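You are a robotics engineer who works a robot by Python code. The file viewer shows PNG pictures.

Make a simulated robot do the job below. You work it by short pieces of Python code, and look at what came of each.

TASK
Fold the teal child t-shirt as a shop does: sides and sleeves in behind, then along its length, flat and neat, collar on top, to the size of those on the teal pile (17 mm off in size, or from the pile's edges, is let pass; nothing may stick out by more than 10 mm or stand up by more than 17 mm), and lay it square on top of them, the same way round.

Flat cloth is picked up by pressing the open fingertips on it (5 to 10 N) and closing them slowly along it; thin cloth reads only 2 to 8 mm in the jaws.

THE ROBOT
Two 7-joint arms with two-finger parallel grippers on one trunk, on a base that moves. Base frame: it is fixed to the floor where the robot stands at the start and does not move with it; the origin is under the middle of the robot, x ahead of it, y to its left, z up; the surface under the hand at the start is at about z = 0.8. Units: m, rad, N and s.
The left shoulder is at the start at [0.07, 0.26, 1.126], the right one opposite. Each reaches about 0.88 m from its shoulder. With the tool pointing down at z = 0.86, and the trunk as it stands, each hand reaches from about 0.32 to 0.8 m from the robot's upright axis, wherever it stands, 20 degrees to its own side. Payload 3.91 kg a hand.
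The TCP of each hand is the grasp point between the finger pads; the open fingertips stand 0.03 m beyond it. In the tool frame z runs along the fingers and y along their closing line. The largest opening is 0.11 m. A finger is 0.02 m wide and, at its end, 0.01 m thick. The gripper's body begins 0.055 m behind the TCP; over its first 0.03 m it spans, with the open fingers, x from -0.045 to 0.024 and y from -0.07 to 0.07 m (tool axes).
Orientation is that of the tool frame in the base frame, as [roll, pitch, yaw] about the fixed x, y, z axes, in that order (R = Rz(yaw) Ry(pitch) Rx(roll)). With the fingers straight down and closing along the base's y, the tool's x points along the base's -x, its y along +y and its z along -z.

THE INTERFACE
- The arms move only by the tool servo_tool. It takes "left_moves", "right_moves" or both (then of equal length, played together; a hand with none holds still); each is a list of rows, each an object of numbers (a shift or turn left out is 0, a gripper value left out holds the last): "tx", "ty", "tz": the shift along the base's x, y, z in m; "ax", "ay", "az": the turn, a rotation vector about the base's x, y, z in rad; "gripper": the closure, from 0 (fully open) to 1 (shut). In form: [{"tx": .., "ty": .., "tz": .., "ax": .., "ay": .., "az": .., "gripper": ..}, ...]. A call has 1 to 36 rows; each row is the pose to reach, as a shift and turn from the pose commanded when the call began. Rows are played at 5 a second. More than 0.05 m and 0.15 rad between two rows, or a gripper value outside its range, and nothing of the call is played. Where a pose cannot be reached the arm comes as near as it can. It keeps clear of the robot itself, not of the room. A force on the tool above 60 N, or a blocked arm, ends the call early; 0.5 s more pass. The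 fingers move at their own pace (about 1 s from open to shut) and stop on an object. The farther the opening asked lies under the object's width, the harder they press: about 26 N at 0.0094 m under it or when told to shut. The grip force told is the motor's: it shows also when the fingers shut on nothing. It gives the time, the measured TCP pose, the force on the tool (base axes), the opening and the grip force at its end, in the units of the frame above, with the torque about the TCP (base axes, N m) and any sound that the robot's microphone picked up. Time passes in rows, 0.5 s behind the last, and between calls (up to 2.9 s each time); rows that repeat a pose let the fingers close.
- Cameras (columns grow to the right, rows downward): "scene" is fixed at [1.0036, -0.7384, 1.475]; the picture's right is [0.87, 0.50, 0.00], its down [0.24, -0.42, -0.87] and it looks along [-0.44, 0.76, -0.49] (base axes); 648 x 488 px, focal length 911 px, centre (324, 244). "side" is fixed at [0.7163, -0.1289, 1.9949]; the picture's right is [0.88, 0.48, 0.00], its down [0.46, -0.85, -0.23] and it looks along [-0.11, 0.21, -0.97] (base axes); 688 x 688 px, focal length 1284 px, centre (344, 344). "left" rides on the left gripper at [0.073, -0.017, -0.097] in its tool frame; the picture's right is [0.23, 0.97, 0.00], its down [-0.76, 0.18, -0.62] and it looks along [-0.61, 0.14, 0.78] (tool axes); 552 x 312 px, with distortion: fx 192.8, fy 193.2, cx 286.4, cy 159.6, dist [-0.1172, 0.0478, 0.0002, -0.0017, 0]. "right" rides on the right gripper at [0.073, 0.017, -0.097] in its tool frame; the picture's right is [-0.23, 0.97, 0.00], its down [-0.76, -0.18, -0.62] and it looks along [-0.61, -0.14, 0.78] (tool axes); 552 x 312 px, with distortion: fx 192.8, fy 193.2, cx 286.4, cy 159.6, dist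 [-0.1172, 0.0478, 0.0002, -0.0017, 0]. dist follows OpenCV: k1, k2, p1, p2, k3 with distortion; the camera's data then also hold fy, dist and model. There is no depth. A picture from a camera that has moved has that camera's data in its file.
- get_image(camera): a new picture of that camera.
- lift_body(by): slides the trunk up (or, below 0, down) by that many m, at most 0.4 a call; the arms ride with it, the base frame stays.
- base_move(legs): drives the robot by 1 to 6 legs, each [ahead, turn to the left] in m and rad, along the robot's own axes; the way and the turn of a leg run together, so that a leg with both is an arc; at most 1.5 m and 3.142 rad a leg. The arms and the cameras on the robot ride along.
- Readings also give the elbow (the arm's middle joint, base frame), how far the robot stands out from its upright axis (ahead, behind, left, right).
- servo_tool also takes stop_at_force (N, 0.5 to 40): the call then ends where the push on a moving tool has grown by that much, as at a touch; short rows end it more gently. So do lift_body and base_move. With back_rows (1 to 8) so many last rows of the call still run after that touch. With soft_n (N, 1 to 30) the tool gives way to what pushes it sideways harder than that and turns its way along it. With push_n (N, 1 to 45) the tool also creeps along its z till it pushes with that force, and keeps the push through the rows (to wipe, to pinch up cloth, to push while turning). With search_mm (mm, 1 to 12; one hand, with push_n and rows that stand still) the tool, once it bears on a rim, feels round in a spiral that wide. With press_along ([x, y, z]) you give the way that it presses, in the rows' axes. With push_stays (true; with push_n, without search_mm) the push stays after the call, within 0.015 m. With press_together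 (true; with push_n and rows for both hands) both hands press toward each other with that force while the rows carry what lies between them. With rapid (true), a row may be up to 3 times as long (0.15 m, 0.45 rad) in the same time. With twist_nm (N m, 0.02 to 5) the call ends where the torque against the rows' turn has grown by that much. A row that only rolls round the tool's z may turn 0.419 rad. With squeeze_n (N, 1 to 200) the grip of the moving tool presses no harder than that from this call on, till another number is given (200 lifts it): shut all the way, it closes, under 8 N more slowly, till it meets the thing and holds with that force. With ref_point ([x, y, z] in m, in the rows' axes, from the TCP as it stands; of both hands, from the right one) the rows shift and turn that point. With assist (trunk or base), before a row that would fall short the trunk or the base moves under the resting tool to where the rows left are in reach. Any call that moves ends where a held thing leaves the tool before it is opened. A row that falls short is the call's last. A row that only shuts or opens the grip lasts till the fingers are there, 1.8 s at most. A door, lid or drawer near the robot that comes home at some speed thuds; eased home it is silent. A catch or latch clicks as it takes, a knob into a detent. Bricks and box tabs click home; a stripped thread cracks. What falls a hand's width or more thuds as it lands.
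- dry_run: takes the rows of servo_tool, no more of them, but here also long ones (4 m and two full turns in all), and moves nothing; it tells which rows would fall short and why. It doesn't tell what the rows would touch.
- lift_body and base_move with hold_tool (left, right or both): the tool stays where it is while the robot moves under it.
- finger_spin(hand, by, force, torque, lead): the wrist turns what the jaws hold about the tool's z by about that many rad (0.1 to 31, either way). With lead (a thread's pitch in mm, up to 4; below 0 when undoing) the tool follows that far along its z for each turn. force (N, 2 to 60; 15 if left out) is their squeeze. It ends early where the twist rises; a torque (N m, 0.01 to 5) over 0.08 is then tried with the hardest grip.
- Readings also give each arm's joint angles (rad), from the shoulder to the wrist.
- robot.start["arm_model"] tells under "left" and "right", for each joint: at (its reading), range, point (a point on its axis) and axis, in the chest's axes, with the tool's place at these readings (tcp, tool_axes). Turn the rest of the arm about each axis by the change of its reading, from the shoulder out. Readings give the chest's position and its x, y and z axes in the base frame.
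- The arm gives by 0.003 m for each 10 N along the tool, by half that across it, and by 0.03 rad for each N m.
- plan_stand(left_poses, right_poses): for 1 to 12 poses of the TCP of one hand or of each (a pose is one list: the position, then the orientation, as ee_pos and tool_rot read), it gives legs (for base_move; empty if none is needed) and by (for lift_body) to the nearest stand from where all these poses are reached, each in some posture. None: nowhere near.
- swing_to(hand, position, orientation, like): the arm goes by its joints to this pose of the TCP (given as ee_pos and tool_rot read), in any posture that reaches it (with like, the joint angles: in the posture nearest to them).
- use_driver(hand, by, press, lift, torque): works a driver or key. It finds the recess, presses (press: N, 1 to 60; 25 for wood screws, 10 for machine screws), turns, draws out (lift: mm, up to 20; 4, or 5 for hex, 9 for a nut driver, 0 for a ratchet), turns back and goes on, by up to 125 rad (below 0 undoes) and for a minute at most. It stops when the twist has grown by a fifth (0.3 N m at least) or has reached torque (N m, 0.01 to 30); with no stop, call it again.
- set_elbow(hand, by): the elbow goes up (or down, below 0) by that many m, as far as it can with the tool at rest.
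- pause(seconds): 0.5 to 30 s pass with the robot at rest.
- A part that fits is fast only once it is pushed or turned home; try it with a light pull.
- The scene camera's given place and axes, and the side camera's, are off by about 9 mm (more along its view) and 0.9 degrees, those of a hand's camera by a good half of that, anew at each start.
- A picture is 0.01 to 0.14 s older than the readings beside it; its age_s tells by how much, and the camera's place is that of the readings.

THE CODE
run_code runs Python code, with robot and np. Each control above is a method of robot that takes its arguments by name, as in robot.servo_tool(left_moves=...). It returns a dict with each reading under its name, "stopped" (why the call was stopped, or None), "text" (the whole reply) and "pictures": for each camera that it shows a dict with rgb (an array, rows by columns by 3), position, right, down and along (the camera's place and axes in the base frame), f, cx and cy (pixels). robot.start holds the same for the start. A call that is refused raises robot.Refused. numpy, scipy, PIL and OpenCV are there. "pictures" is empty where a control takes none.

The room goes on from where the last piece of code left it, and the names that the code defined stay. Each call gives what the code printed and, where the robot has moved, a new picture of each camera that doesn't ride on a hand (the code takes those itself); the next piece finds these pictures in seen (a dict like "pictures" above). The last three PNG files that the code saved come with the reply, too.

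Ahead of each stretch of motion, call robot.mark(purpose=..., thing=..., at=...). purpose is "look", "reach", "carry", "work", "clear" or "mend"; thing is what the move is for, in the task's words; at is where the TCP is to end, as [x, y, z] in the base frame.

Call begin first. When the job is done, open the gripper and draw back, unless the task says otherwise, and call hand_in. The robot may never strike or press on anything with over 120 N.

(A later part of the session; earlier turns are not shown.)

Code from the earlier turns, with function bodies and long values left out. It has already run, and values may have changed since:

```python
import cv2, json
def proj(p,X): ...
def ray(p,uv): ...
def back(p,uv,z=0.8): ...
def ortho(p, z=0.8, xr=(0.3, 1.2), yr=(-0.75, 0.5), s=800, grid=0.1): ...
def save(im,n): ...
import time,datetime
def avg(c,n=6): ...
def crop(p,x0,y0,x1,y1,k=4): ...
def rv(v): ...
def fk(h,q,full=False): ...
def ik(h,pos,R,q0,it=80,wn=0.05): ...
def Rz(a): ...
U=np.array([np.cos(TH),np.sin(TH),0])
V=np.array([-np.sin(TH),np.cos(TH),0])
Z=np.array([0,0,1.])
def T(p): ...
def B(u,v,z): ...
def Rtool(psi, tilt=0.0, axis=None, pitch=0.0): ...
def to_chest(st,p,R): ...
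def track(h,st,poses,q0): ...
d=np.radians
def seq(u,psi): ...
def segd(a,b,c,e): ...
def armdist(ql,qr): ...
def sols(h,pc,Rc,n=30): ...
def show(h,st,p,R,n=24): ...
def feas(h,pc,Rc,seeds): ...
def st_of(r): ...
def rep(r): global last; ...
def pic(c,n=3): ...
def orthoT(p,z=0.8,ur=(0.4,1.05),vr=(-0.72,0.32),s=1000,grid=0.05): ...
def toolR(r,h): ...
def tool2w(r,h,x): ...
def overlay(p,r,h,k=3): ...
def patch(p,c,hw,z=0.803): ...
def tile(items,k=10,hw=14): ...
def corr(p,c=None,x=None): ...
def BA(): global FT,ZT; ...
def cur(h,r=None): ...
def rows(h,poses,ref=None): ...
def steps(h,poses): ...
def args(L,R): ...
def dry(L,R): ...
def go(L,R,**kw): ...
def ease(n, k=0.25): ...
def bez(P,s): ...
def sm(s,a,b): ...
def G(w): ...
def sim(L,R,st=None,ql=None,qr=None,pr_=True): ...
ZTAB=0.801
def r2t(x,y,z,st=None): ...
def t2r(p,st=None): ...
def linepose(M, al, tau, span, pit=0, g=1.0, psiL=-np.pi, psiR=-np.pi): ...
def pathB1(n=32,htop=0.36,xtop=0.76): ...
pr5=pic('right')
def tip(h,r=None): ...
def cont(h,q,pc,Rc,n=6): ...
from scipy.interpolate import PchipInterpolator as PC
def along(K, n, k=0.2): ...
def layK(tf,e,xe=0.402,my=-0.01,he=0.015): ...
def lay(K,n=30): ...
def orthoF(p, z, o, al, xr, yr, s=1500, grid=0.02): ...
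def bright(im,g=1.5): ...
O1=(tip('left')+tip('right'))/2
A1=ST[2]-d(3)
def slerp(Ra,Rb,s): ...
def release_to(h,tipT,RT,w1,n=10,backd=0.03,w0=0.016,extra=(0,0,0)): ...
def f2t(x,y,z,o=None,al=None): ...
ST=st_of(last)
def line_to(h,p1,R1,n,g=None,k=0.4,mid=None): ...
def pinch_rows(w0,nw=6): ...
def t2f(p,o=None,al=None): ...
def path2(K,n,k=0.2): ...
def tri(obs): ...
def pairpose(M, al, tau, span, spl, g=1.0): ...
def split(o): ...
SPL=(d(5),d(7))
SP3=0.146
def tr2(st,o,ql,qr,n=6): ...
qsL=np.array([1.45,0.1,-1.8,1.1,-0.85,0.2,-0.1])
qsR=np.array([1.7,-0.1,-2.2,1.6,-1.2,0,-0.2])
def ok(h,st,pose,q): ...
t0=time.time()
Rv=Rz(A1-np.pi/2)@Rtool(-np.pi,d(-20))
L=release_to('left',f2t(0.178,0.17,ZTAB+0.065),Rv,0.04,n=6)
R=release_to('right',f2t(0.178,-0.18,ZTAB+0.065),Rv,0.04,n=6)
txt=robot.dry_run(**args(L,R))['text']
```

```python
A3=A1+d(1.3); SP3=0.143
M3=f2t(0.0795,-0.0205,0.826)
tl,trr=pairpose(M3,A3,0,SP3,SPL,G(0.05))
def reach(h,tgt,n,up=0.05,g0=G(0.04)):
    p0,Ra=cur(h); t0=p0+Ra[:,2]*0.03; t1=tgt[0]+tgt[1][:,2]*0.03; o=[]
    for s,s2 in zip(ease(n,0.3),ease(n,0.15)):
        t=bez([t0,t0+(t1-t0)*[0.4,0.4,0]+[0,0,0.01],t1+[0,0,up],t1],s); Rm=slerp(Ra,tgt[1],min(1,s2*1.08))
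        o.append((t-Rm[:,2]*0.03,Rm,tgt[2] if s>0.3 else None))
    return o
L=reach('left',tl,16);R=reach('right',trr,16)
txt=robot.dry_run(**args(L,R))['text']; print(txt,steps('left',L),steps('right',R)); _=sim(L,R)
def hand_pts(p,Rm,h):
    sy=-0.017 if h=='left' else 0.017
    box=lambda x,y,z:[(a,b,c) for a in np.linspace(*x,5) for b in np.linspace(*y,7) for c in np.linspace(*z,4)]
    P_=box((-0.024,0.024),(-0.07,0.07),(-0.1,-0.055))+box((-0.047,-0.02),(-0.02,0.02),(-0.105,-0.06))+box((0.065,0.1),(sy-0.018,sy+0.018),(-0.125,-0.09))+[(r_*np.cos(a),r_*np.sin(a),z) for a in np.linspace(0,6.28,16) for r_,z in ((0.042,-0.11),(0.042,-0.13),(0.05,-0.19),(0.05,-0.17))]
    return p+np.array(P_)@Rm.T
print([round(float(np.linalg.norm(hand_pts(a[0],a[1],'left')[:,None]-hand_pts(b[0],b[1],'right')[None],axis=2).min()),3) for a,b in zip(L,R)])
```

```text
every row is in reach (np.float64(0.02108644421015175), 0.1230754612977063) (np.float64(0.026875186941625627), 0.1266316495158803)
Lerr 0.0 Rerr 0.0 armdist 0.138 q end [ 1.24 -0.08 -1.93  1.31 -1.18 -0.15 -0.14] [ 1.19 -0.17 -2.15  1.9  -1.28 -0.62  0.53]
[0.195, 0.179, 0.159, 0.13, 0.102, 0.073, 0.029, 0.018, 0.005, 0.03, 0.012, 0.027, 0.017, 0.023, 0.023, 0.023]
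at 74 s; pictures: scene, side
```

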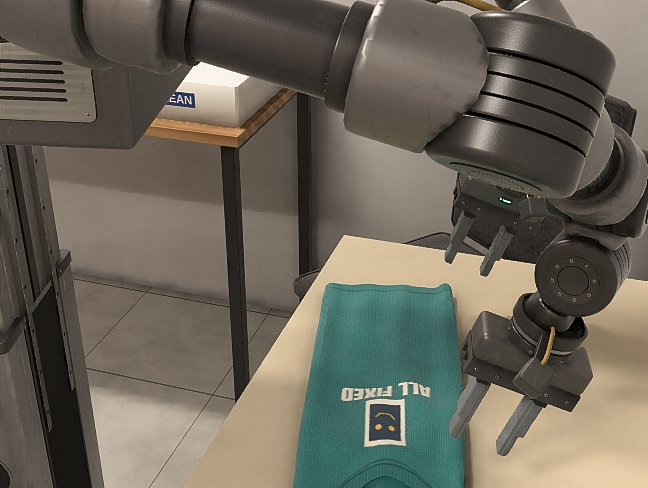

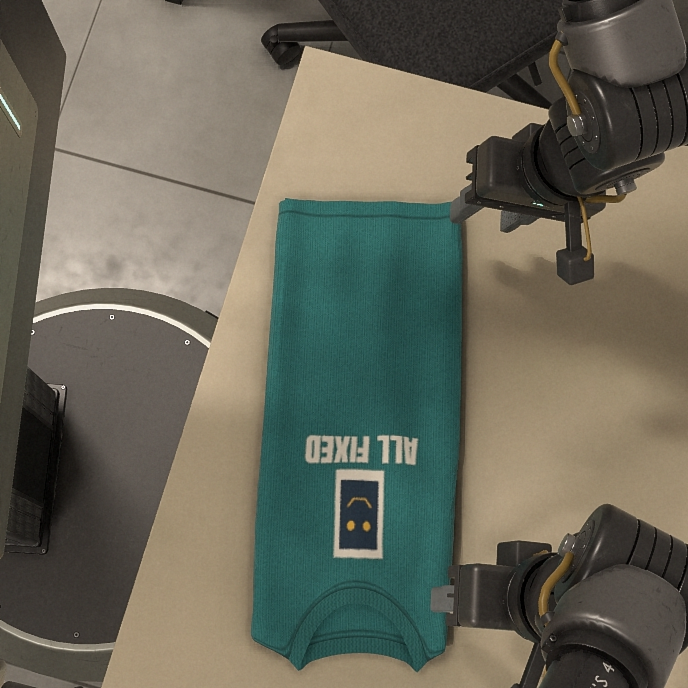

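```python
def reach2(h,tgt,n,c1,c2):
    p0,Ra=cur(h); t0=p0+Ra[:,2]*0.03; t1=tgt[0]+tgt[1][:,2]*0.03; o=[]
    for i,(s,s2) in enumerate(zip(ease(n,0.3),ease(n,0.12))):
        t=bez([t0,c1,c2,t1+[0,0,0.04],t1],s); Rm=slerp(Ra,tgt[1],min(1,s2*1.25))
        o.append((t-Rm[:,2]*0.03,Rm,tgt[2] if s>0.3 else None))
    return o
L=reach2('left',tl,18,f2t(0.18,0.16,0.87),f2t(0.16,0.06,0.875));R=reach2('right',trr,18,f2t(0.05,-0.17,0.875),f2t(-0.03,-0.11,0.875))
txt=robot.dry_run(**args(L,R))['text']; print(txt,steps('left',L),steps('right',R)); _=sim(L,R)
cl=[round(float(np.linalg.norm(hand_pts(a[0],a[1],'left')[:,None]-hand_pts(b[0],b[1],'right')[None],axis=2).min()),3) for a,b in zip(L,R)]; print(cl)
if 'every row is in reach' in txt and min(cl)>0.019:
    robot.mark(purpose='reach',thing='teal child t-shirt, middle line at both side edges',at=B(*L[-1][0]).tolist())
    r=go(L,R)
    pl15=pic('left');pr15=pic('right');sd15=pic('side');sc15=pic('scene')
    save(np.vstack([crop(pl15,0,0,552,220,2),crop(pr15,0,0,552,220,2)]),'b.png')
    save(np.vstack([bright(orthoF(p,0.811,O1,A1,(-0.05,0.24),(-0.28,0.24),2000,0.02),1.2) for p in (pl15,pr15)]),'a.png')
```

```text
every row is in reach (np.float64(0.020652188417054625), 0.12329517212575979) (np.float64(0.02961713202092409), 0.12685770875043098)
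Lerr 0.0 Rerr 0.0 armdist 0.149 q end [ 1.24 -0.08 -1.94  1.31 -1.17 -0.15 -0.14] [ 1.19 -0.17 -2.15  1.9  -1.28 -0.62  0.53]
[0.201, 0.196, 0.197, 0.186, 0.181, 0.149, 0.123, 0.109, 0.085, 0.067, 0.075, 0.044, 0.04, 0.027, 0.025, 0.024, 0.023, 0.023]
t=78.1 stopped=None stand [ 0.28  -0.142  0.207  1.351]
  left T [ 0.703 -0.062  0.856] rot [-3.14, 0.087, 0.442] F [0.4, -0.1, 0.0] w 0.0501 g 0.1 q [ 1.22 -0.07 -1.91  1.32 -1.2  -0.18 -0.15]
  right T [ 0.558 -0.096  0.856] rot [-3.14, -0.119, 0.443] F [0.2, -0.3, -0.1] w 0.0504 g 0.1 q [ 1.25 -0.21 -2.22  1.92 -1.19 -0.59  0.56]
at 78 s; pictures: scene, side, b.png, a.png
```

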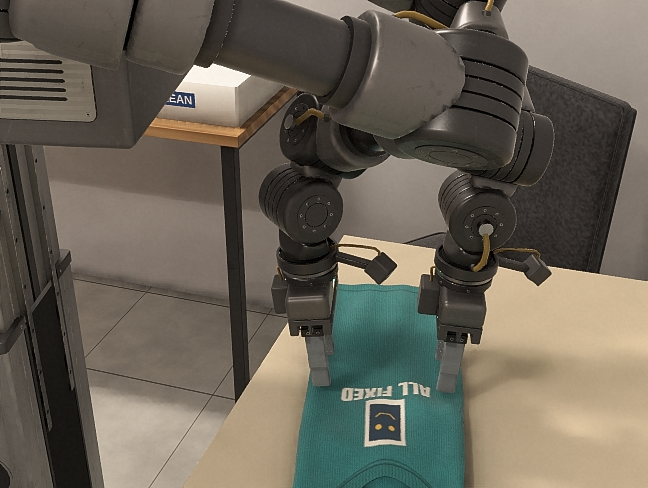

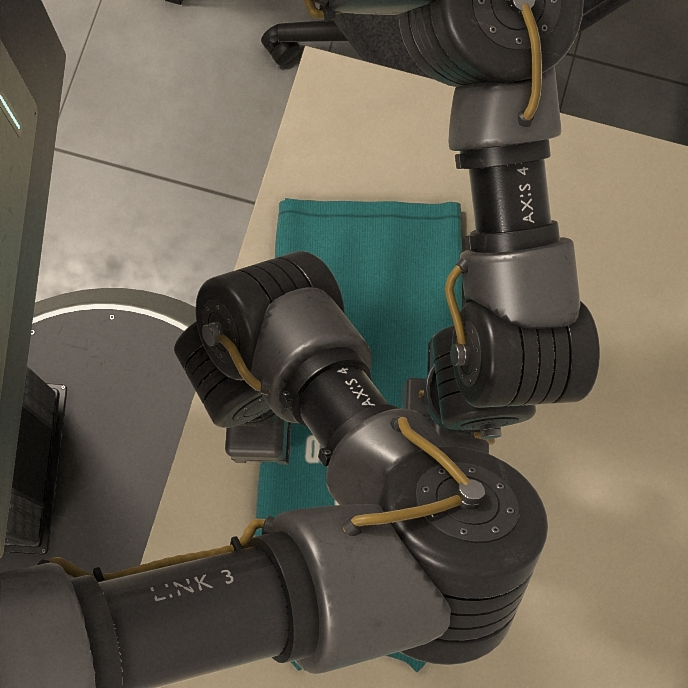

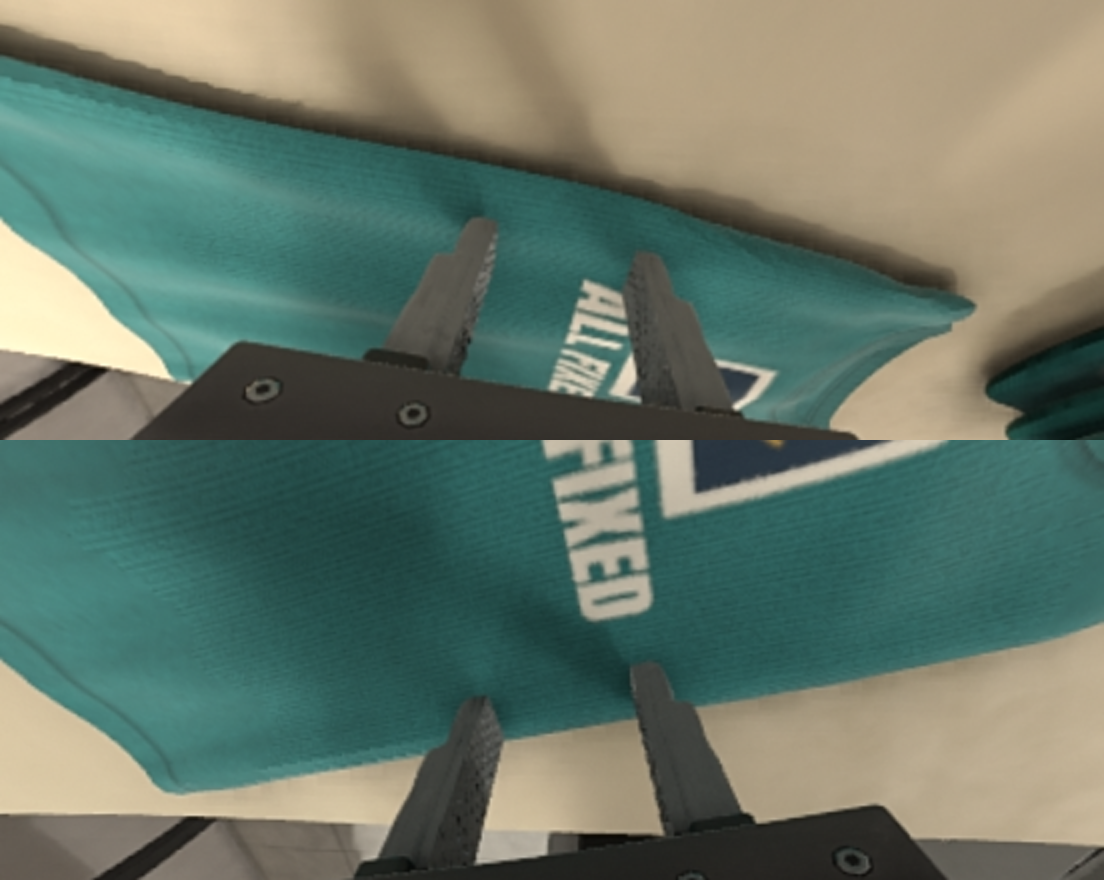

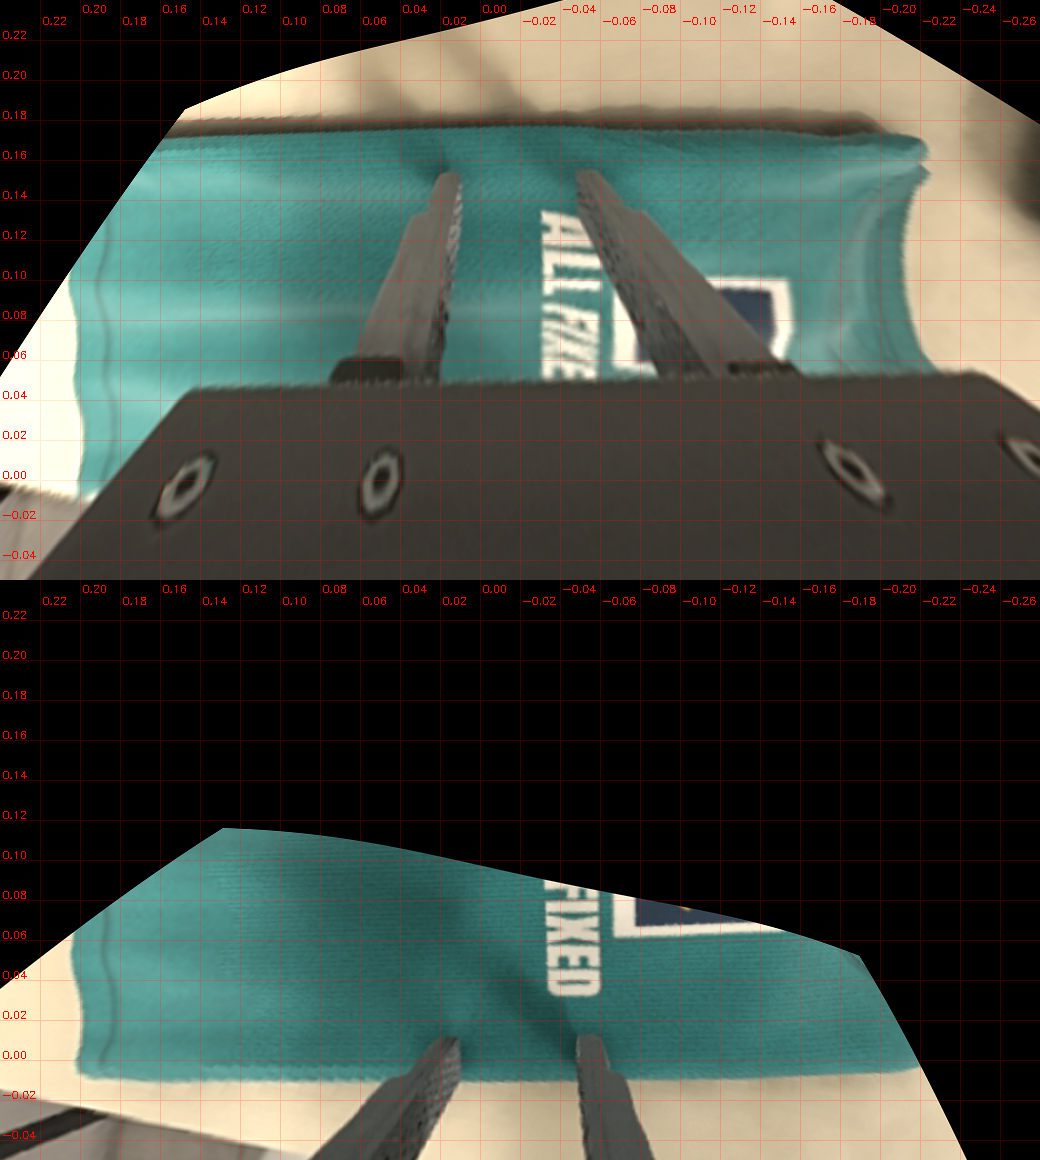

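```python
robot.mark(purpose='work',thing='teal child t-shirt, pinch the middle line',at=B(*f2t(0.151,-0.019,0.835)).tolist())
def pinch_rows(w0,nw=8):
    ws=np.linspace(w0,0.016,7)[1:]
    return [dict(gripper=G(w0))]*nw+[dict(gripper=G(w)) for w in ws]+[dict(gripper=1.0)]*2
r=robot.servo_tool(left_moves=pinch_rows(0.05),right_moves=pinch_rows(0.05),push_n=8); rep(r)
pl16=pic('left');pr16=pic('right');sd16=pic('side');sc16=pic('scene')
save(np.vstack([crop(pl16,0,0,552,220,2),crop(pr16,0,0,552,220,2)]),'b.png')
save(bright(crop(sc16,250,250,520,488,4),1.4),'c.png')
print(t2f(tip('left')),t2f(tip('right')))
```

```text
t=87.7 stopped=None stand [ 0.28  -0.142  0.207  1.351]
  left T [ 0.701 -0.063  0.834] rot [3.138, 0.08, 0.44] F [-0.1, 0.1, 8.3] w 0.0087 g 5.5 q [ 1.18 -0.08 -1.93  1.27 -1.16 -0.19 -0.2 ]
  right T [ 0.559 -0.095  0.835] rot [3.14, -0.127, 0.449] F [0.8, -0.2, 8.4] w 0.0073 g 21.6 q [ 1.2  -0.21 -2.24  1.84 -1.16 -0.61  0.49]
[ 0.149 -0.019  0.804] [ 0.01  -0.022  0.805]
at 88 s; pictures: scene, side, b.png, c.png
```

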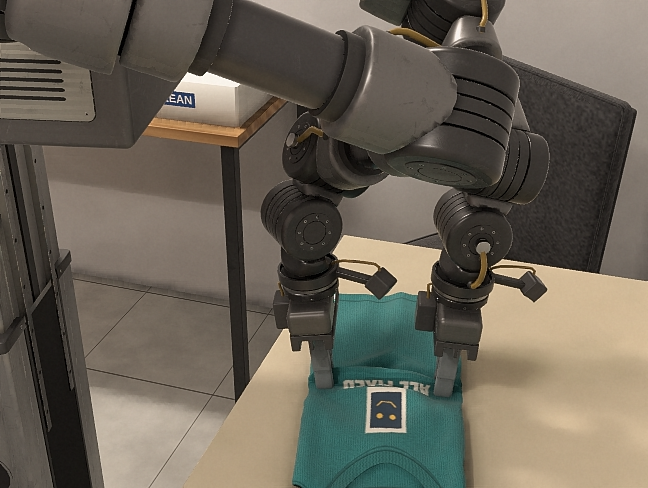

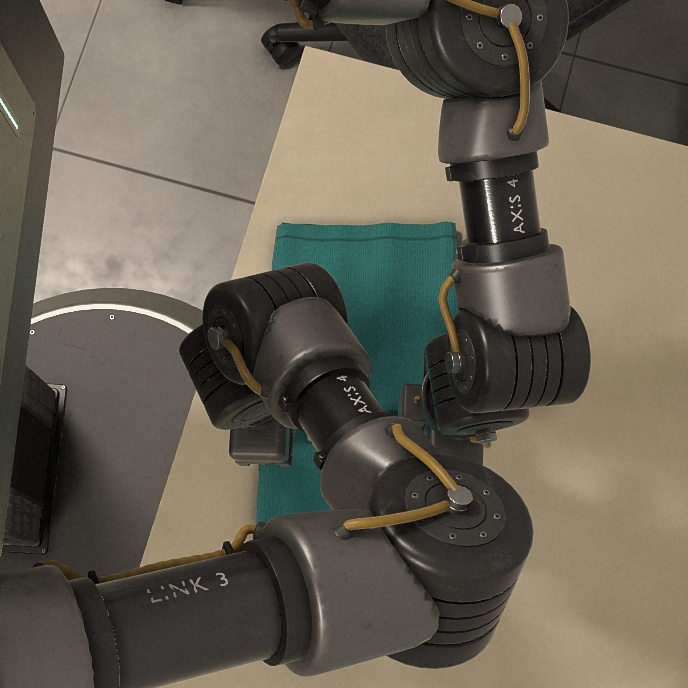

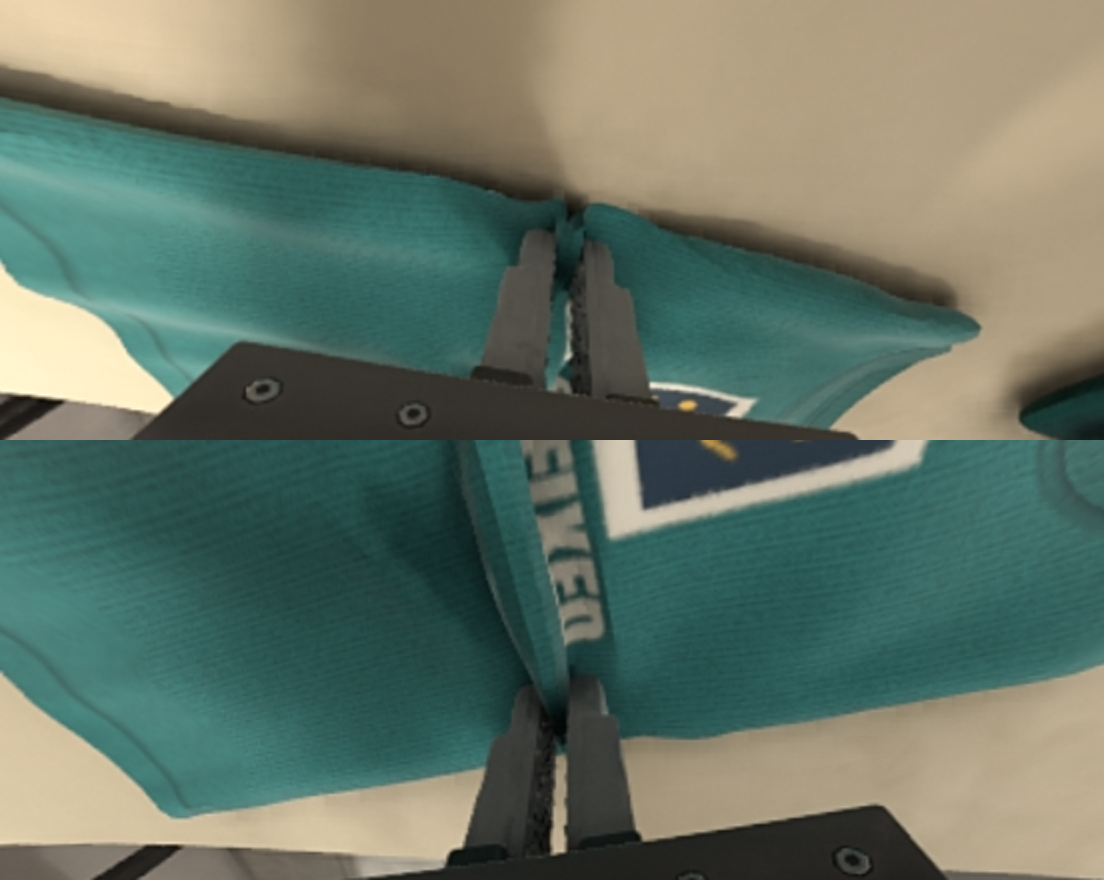

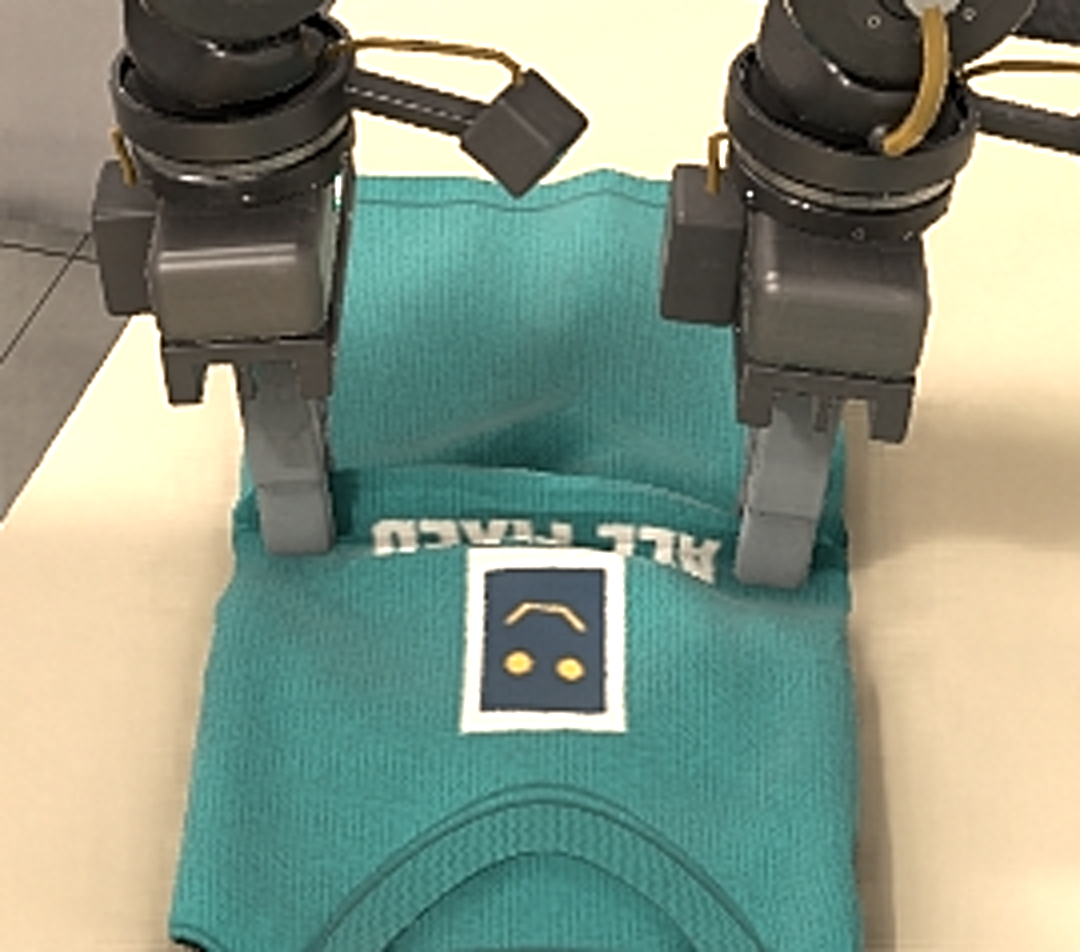

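```python
save(bright(crop(pl16,240,70,340,190,9),1.5),'a.png')
save(bright(crop(sc16,400,350,480,420,12),1.6),'b.png')
SP3=float(np.linalg.norm((tip('left')-tip('right'))[:2]))+0.0005; M0=(tip('left')+tip('right'))/2
A3=np.arctan2(*(tip('left')-tip('right'))[[1,0]]); print(SP3,M0,np.degrees(A3),t2r(M0))
A3=A1+d(1.3)
def liftpath(Mtop,altop,tautop,n):
    o=[]
    for s in ease(n,0.3):
        M=bez([M0,M0+[0.005,-0.02,0.08],M0+(Mtop-M0)*[0.5,0.8,0.75],Mtop],s)
        o.append(pairpose(M,A3+(altop-A3)*sm(s,0.45,1),tautop*sm(s,0.2,1),SP3,SPL))
    return split(o)
stF=(0.34,-0.144,d(-18),1.35)
print('start in final robot frame',t2r(np.array([0.8,-0.57,1.1]),stF),'end',t2r(np.array([0.8,-0.355,0.87]),stF))
Mtop=r2t(0.52,-0.17,ZTAB+0.295); print(Mtop)
L,R=liftpath(Mtop,ST[2]+d(10),d(25),24)
print(robot.dry_run(**args(L,R))['text'],steps('left',L)); _=sim(L,R)
```

```text
0.1394620841901508 [ 0.631 -0.079  0.805] 12.90357776745429 [ 0.356 -0.01   0.805]
start in final robot frame [ 0.569 -0.263  1.1  ] end [ 0.503 -0.059  0.87 ]
[ 0.824 -0.201  1.096]
every row is in reach (np.float64(0.02185052503965371), 0.04894886785010611)
Lerr 0.0 Rerr 0.0 armdist 0.146 q end [ 1.68 -0.21 -1.79  0.92 -1.01  0.41 -0.15] [ 2.08  0.01 -2.21  2.14 -1.25  0.11  0.18]
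at 88 s; pictures: scene, side, a.png, b.png
```

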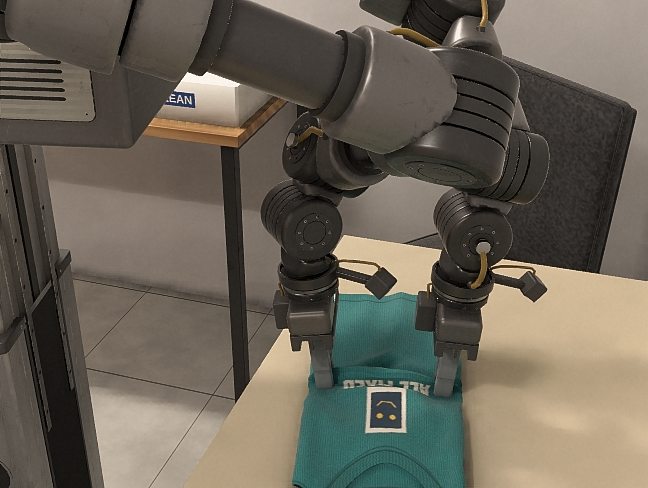

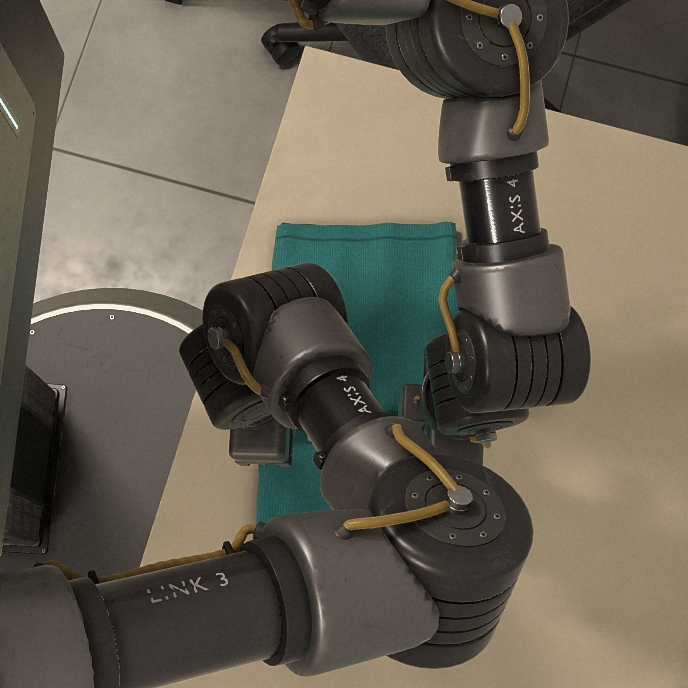

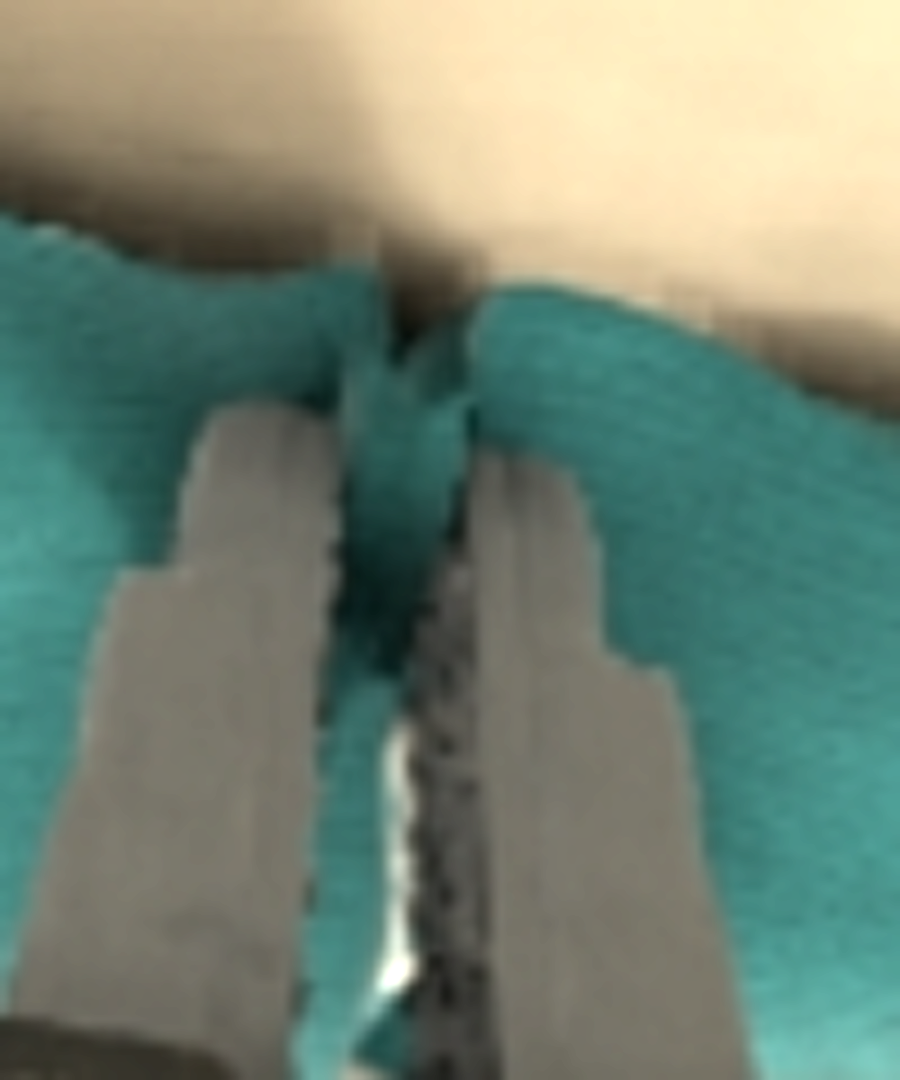

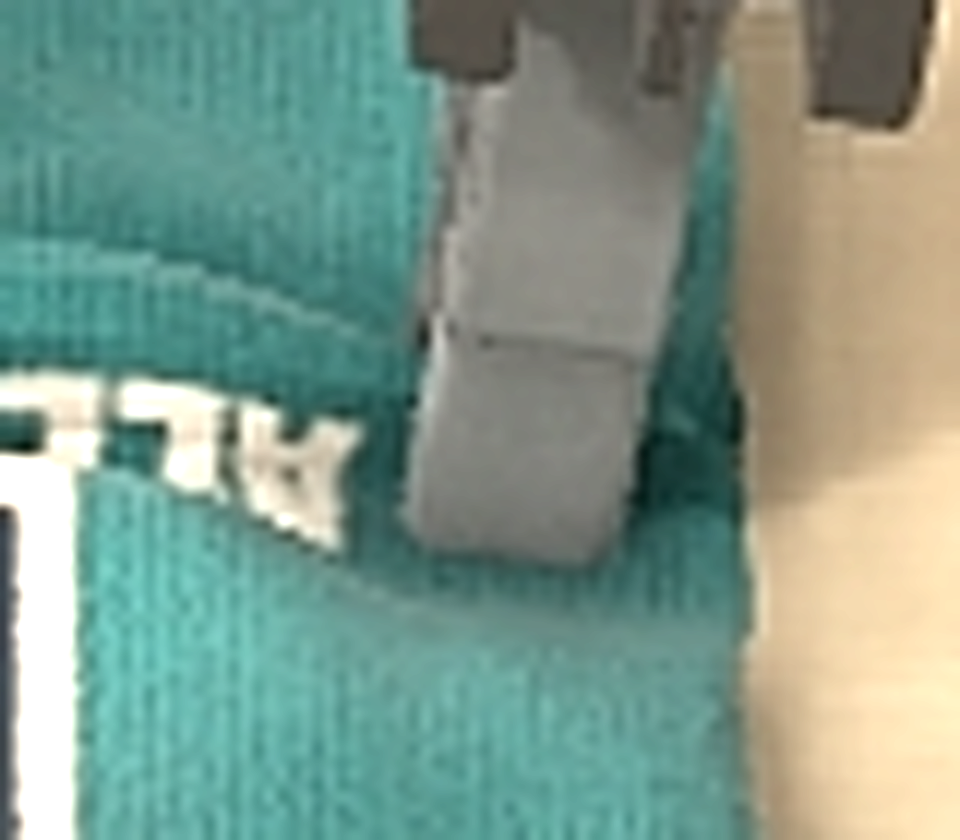

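```python
f0=t2f(M0); ft=t2f(Mtop); print(f0,ft)
Kp=np.array([f0,f0+[0,-0.004,0.02],f0+[0.002,-0.05,0.10],f0+[0.006,-0.11,0.195],f0+[0.04,-0.135,0.255],ft])
dd=np.r_[0,np.cumsum(np.linalg.norm(np.diff(Kp,axis=0),axis=1))]; dd/=dd[-1]; print(dd)
n=30; S=ease(n,0.25); PP=PC(dd,Kp)(S)
o=[pairpose(f2t(*p),A3+(ST[2]+d(10)-A3)*sm(s,0.6,1),d(25)*sm(s,0.35,1),SP3,SPL) for p,s in zip(PP,S)]
L,R=split(o)
txt=robot.dry_run(**args(L,R))['text']; print(txt,steps('left',L),steps('right',R)); _=sim(L,R)
if 'every row is in reach' in txt:
    robot.mark(purpose='work',thing='teal child t-shirt, fold along its length by lifting the middle line',at=B(*L[-1][0]).tolist())
    r=go(L,R)
    pl17=pic('left');pr17=pic('right');sd17=pic('side');sc17=pic('scene')
    save(crop(pl17,0,0,552,220,2),'a.png');save(crop(pr17,0,0,552,220,2),'b.png')
```

```text
[ 0.08  -0.021  0.805] [ 0.244 -0.18   1.096]
[0.    0.047 0.262 0.524 0.695 1.   ]
right hand would fall short: row 16, 17, 18, 19 (row 16: the arm would meet the robot's body; short by 0.006 m and 0.017 rad; another posture of the arm reaches the last pose; with assist the robot looks for a place from which the rows are in reach) (np.float64(0.01928777304474516), 0.045821804340373654) (np.float64(0.019360139271906066), 0.04582180434037363)
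Lerr 0.0 Rerr 0.0169 armdist 0.133 q end [ 1.69 -0.21 -1.8   0.93 -1.    0.42 -0.13] [ 2.08  0.01 -2.21  2.14 -1.25  0.11  0.18]
at 88 s; pictures: scene, side
```

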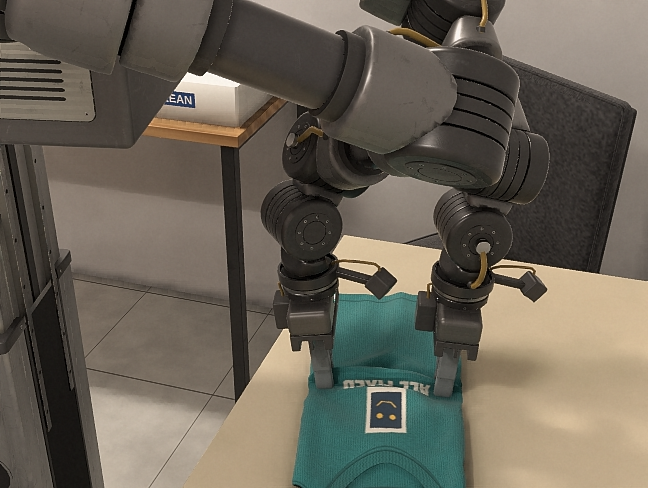

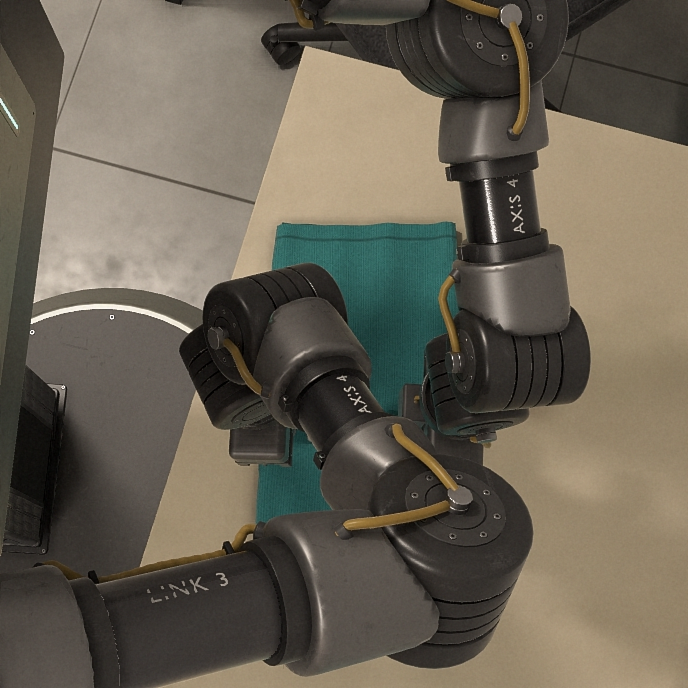

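```python
def lp(ky,kx,t0_):
    Kp=np.array([f0,f0+[0,-0.003,0.02],f0+[kx*0.3,-ky*0.45,0.10],f0+[kx,-ky,0.195],f0+[0.05+kx,-ky-0.025,0.255],ft])
    dd=np.r_[0,np.cumsum(np.linalg.norm(np.diff(Kp,axis=0),axis=1))]; dd/=dd[-1]
    S=ease(30,0.25); PP=PC(dd,Kp)(S)
    return split([pairpose(f2t(*p),A3+(ST[2]+d(10)-A3)*sm(s,0.6,1),d(25)*sm(s,t0_,0.8),SP3,SPL) for p,s in zip(PP,S)])
for prm in [(0.09,0.012,0.1),(0.07,0.012,0.1),(0.07,0.02,0.1),(0.05,0.02,0.1)]:
    L,R=lp(*prm); txt=robot.dry_run(**args(L,R))['text']; print(prm,txt[:150]); _=sim(L,R)
```

```text
(0.09, 0.012, 0.1) every row is in reach
Lerr 0.0 Rerr 0.0 armdist 0.146 q end [ 1.68 -0.21 -1.8   0.93 -1.01  0.41 -0.14] [ 2.08  0.01 -2.21  2.14 -1.25  0.11  0.18]
(0.07, 0.012, 0.1) every row is in reach
Lerr 0.0 Rerr 0.0 armdist 0.146 q end [ 1.68 -0.21 -1.8   0.93 -1.    0.41 -0.14] [ 2.08  0.01 -2.21  2.14 -1.25  0.11  0.18]
(0.07, 0.02, 0.1) every row is in reach
Lerr 0.0 Rerr 0.0 armdist 0.146 q end [ 1.68 -0.21 -1.8   0.93 -1.01  0.41 -0.14] [ 2.08  0.01 -2.21  2.14 -1.25  0.11  0.18]
(0.05, 0.02, 0.1) every row is in reach
Lerr 0.0 Rerr 0.0 armdist 0.146 q end [ 1.68 -0.21 -1.8   0.93 -1.    0.41 -0.14] [ 2.08  0.01 -2.21  2.14 -1.25  0.11  0.18]
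at 88 s; pictures: scene, side
```

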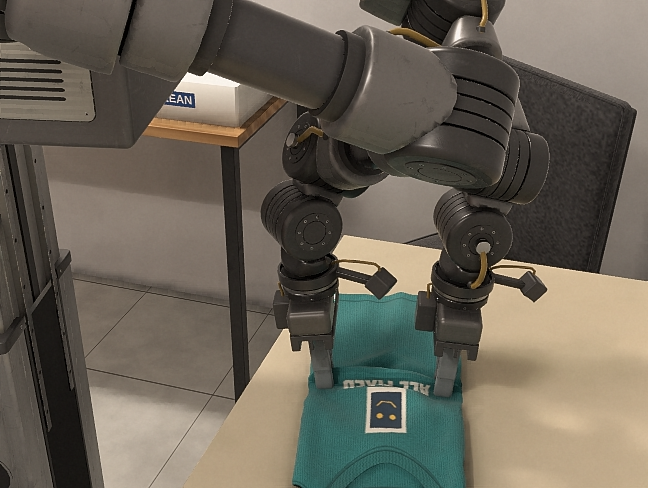

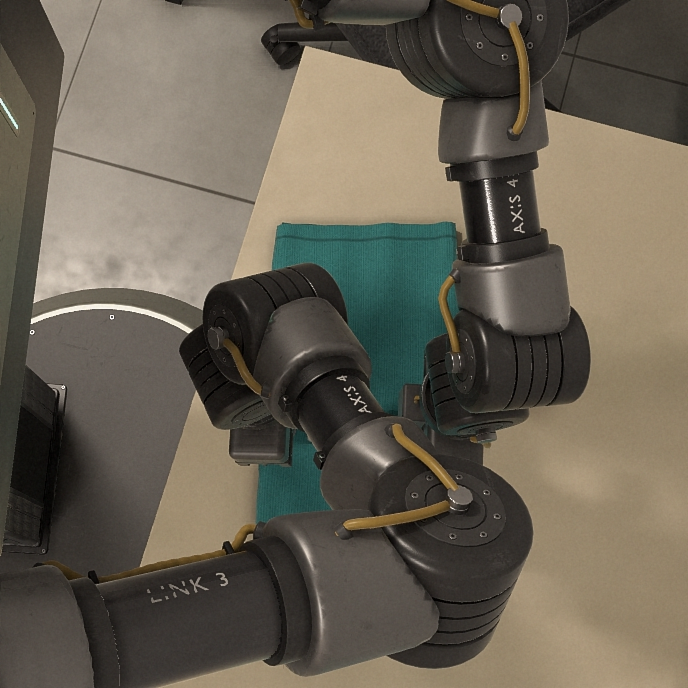

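```python
print('far edge',T(back(corr(pr5),[(20,54),(100,37),(160,19),(210,3)],0.801)))
Mtop=r2t(0.48,-0.17,ZTAB+0.295); ft=t2f(Mtop)
L,R=lp(0.08,0.012,0.1); txt=robot.dry_run(**args(L,R))['text']; print(txt,steps('left',L),steps('right',R))
print('max u',max(hand_pts(p,Rm,'left')[:,0].max() for p,Rm,g in L))
if 'every row is in reach' in txt:
    robot.mark(purpose='work',thing='teal child t-shirt, fold along its length by lifting the middle line',at=B(*L[-1][0]).tolist())
    r=go(L,R)
    pl17=pic('left');pr17=pic('right');sd17=pic('side');sc17=pic('scene')
    save(crop(pl17,0,0,552,220,2),'a.png');save(crop(pr17,0,0,552,220,2),'b.png')
```

```text
far edge [[ 1.005  0.171  0.801]
 [ 1.005  0.061  0.801]
 [ 1.004 -0.024  0.801]
 [ 1.004 -0.09   0.801]]
every row is in reach (np.float64(0.016612525852759984), 0.0389691369338942) (np.float64(0.017247927912596002), 0.038969136933894186)
max u 0.9346060629356017
t=94.0 stopped=None stand [ 0.28  -0.142  0.207  1.351]
  left T [ 0.847 -0.171  1.12 ] rot [2.707, 0.084, 0.56] F [-0.3, -0.4, -0.1] w 0.0078 g 2.8 q [ 1.6  -0.13 -1.58  1.16 -1.14  0.17 -0.09]
  right T [ 0.713 -0.226  1.12 ] rot [2.702, -0.106, 0.644] F [0.0, 0.3, 0.3] w 0.007 g 21.0 q [ 2.1  -0.03 -2.19  2.29 -1.22  0.1   0.36]
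at 95 s; pictures: scene, side, a.png, b.png
```

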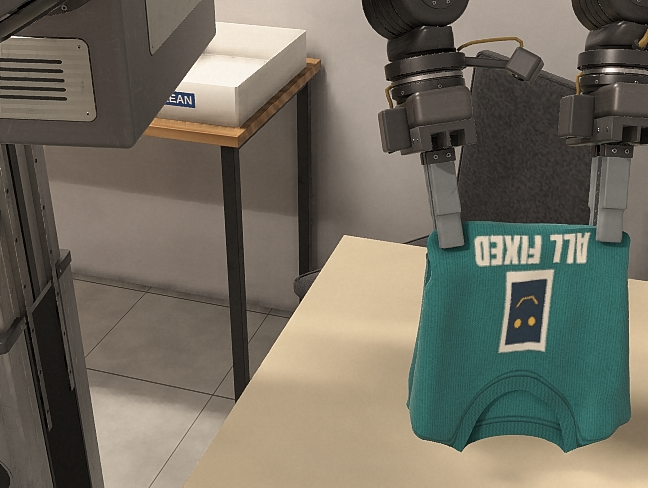

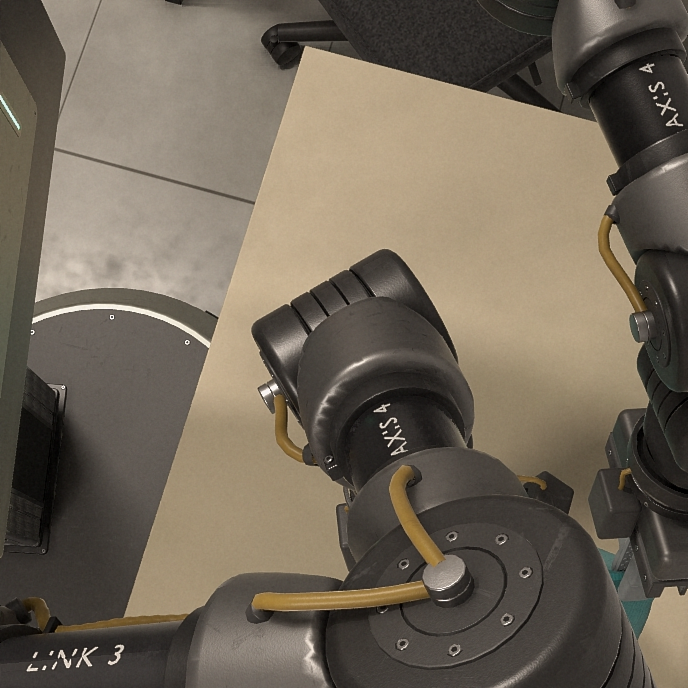

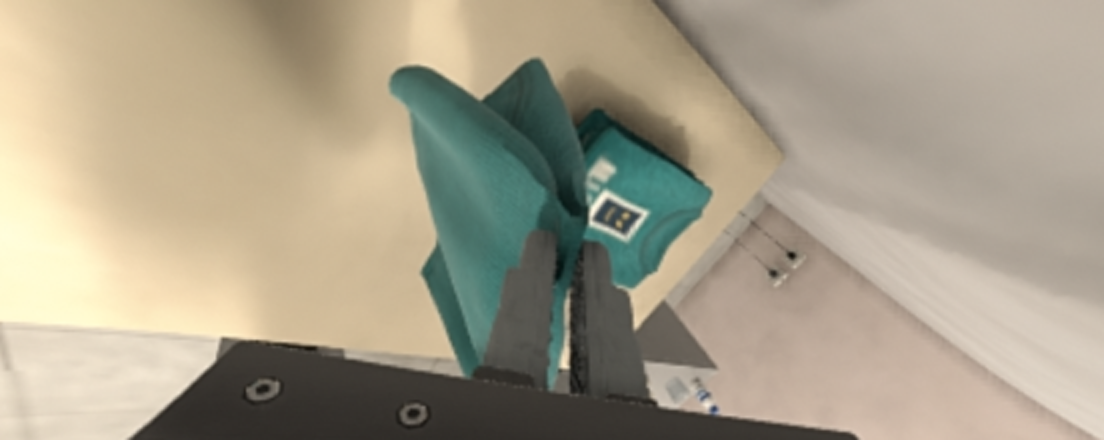

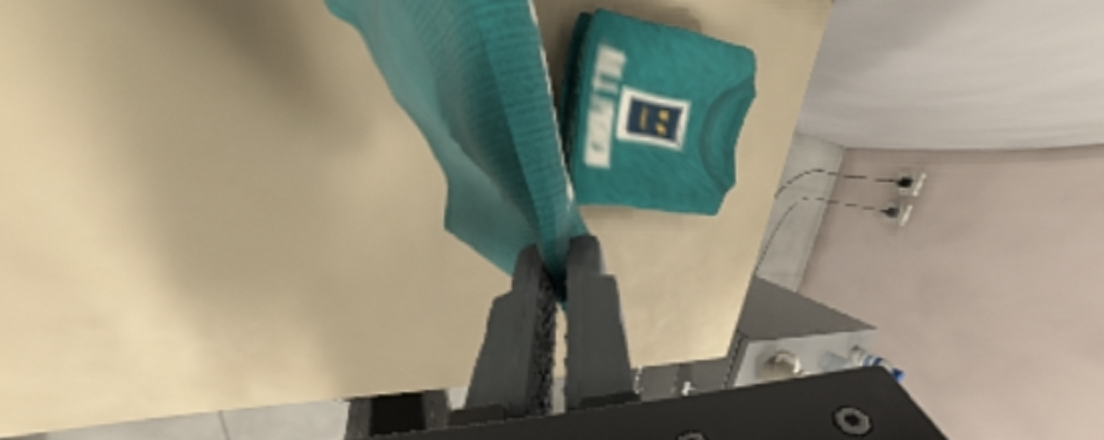

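```python
def orthoV(p,M,al,off,xr=(-0.15,0.15),zr=(-0.26,0.05),s=2500,grid=0.02):
    ex=np.cos(al)*U+np.sin(al)*V; ey=-np.sin(al)*U+np.cos(al)*V
    H=int((zr[1]-zr[0])*s);W=int((xr[1]-xr[0])*s); zs=zr[1]-np.arange(H)/s; xs=xr[0]+np.arange(W)/s
    X=B(*M)+off*ey+zs[:,None,None]*Z+xs[None,:,None]*ex
    uv=np.nan_to_num(proj(corr(p),X),nan=-10).astype(np.float32); im=cv2.remap(p['rgb'],uv[...,0],uv[...,1],cv2.INTER_CUBIC); ov=im.copy()
    for z in np.arange(np.ceil(zr[0]/grid)*grid,zr[1],grid):
        r=int((zr[1]-z)*s); cv2.line(ov,(0,r),(W,r),(255,0,0),1)
        for oo in (im,ov): cv2.putText(oo,'%.2f'%z,(2,r-2),0,0.35,(255,0,0),1)
    for x in np.arange(np.ceil(xr[0]/grid)*grid,xr[1],grid):
        c=int((x-xr[0])*s); cv2.line(ov,(c,0),(c,H),(255,0,0),1)
        for oo in (im,ov): cv2.putText(oo,'%.2f'%x,(c+2,12),0,0.35,(255,0,0),1)
    return cv2.addWeighted(im,0.8,ov,0.2,0)
Mh=(tip('left')+tip('right'))/2; Ah=np.arctan2(*(tip('left')-tip('right'))[[1,0]]); print(Mh,np.degrees(Ah))
save(bright(orthoV(sc17,Mh,Ah,-0.015),1.3),'a.png')
save(bright(crop(pl17,180,15,320,200,6),1.4),'b.png')
save(bright(crop(sc17,390,200,648,470,4),1.5),'c.png')
for nm,ob in [('far shoulder',[(sc17,(611,439)),(pl17,(268,29))]),('far hem',[(sc17,(630,420)),(pl17,(200,36))]),('near hem',[(sc17,(407,400)),(pr17,(223,115))])]:
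    X,e=tri(ob); print(nm,t2f(X,Mh,Ah)-[0,0,Mh[2]],e)
```

```text
[ 0.785 -0.21   1.093] 22.193378169845435
far shoulder [ 0.095 -0.047 -0.192] [array([8.3, 1.9]), array([-3. ,  4.9])]
far hem [ 0.105  0.022 -0.208] [array([-29. , -13.1]), array([ 12.4, -20.1])]
near hem [-0.091  0.033 -0.196] [array([2.6, 0.9]), array([0.1, 1.7])]
at 95 s; pictures: a.png, b.png, c.png
```

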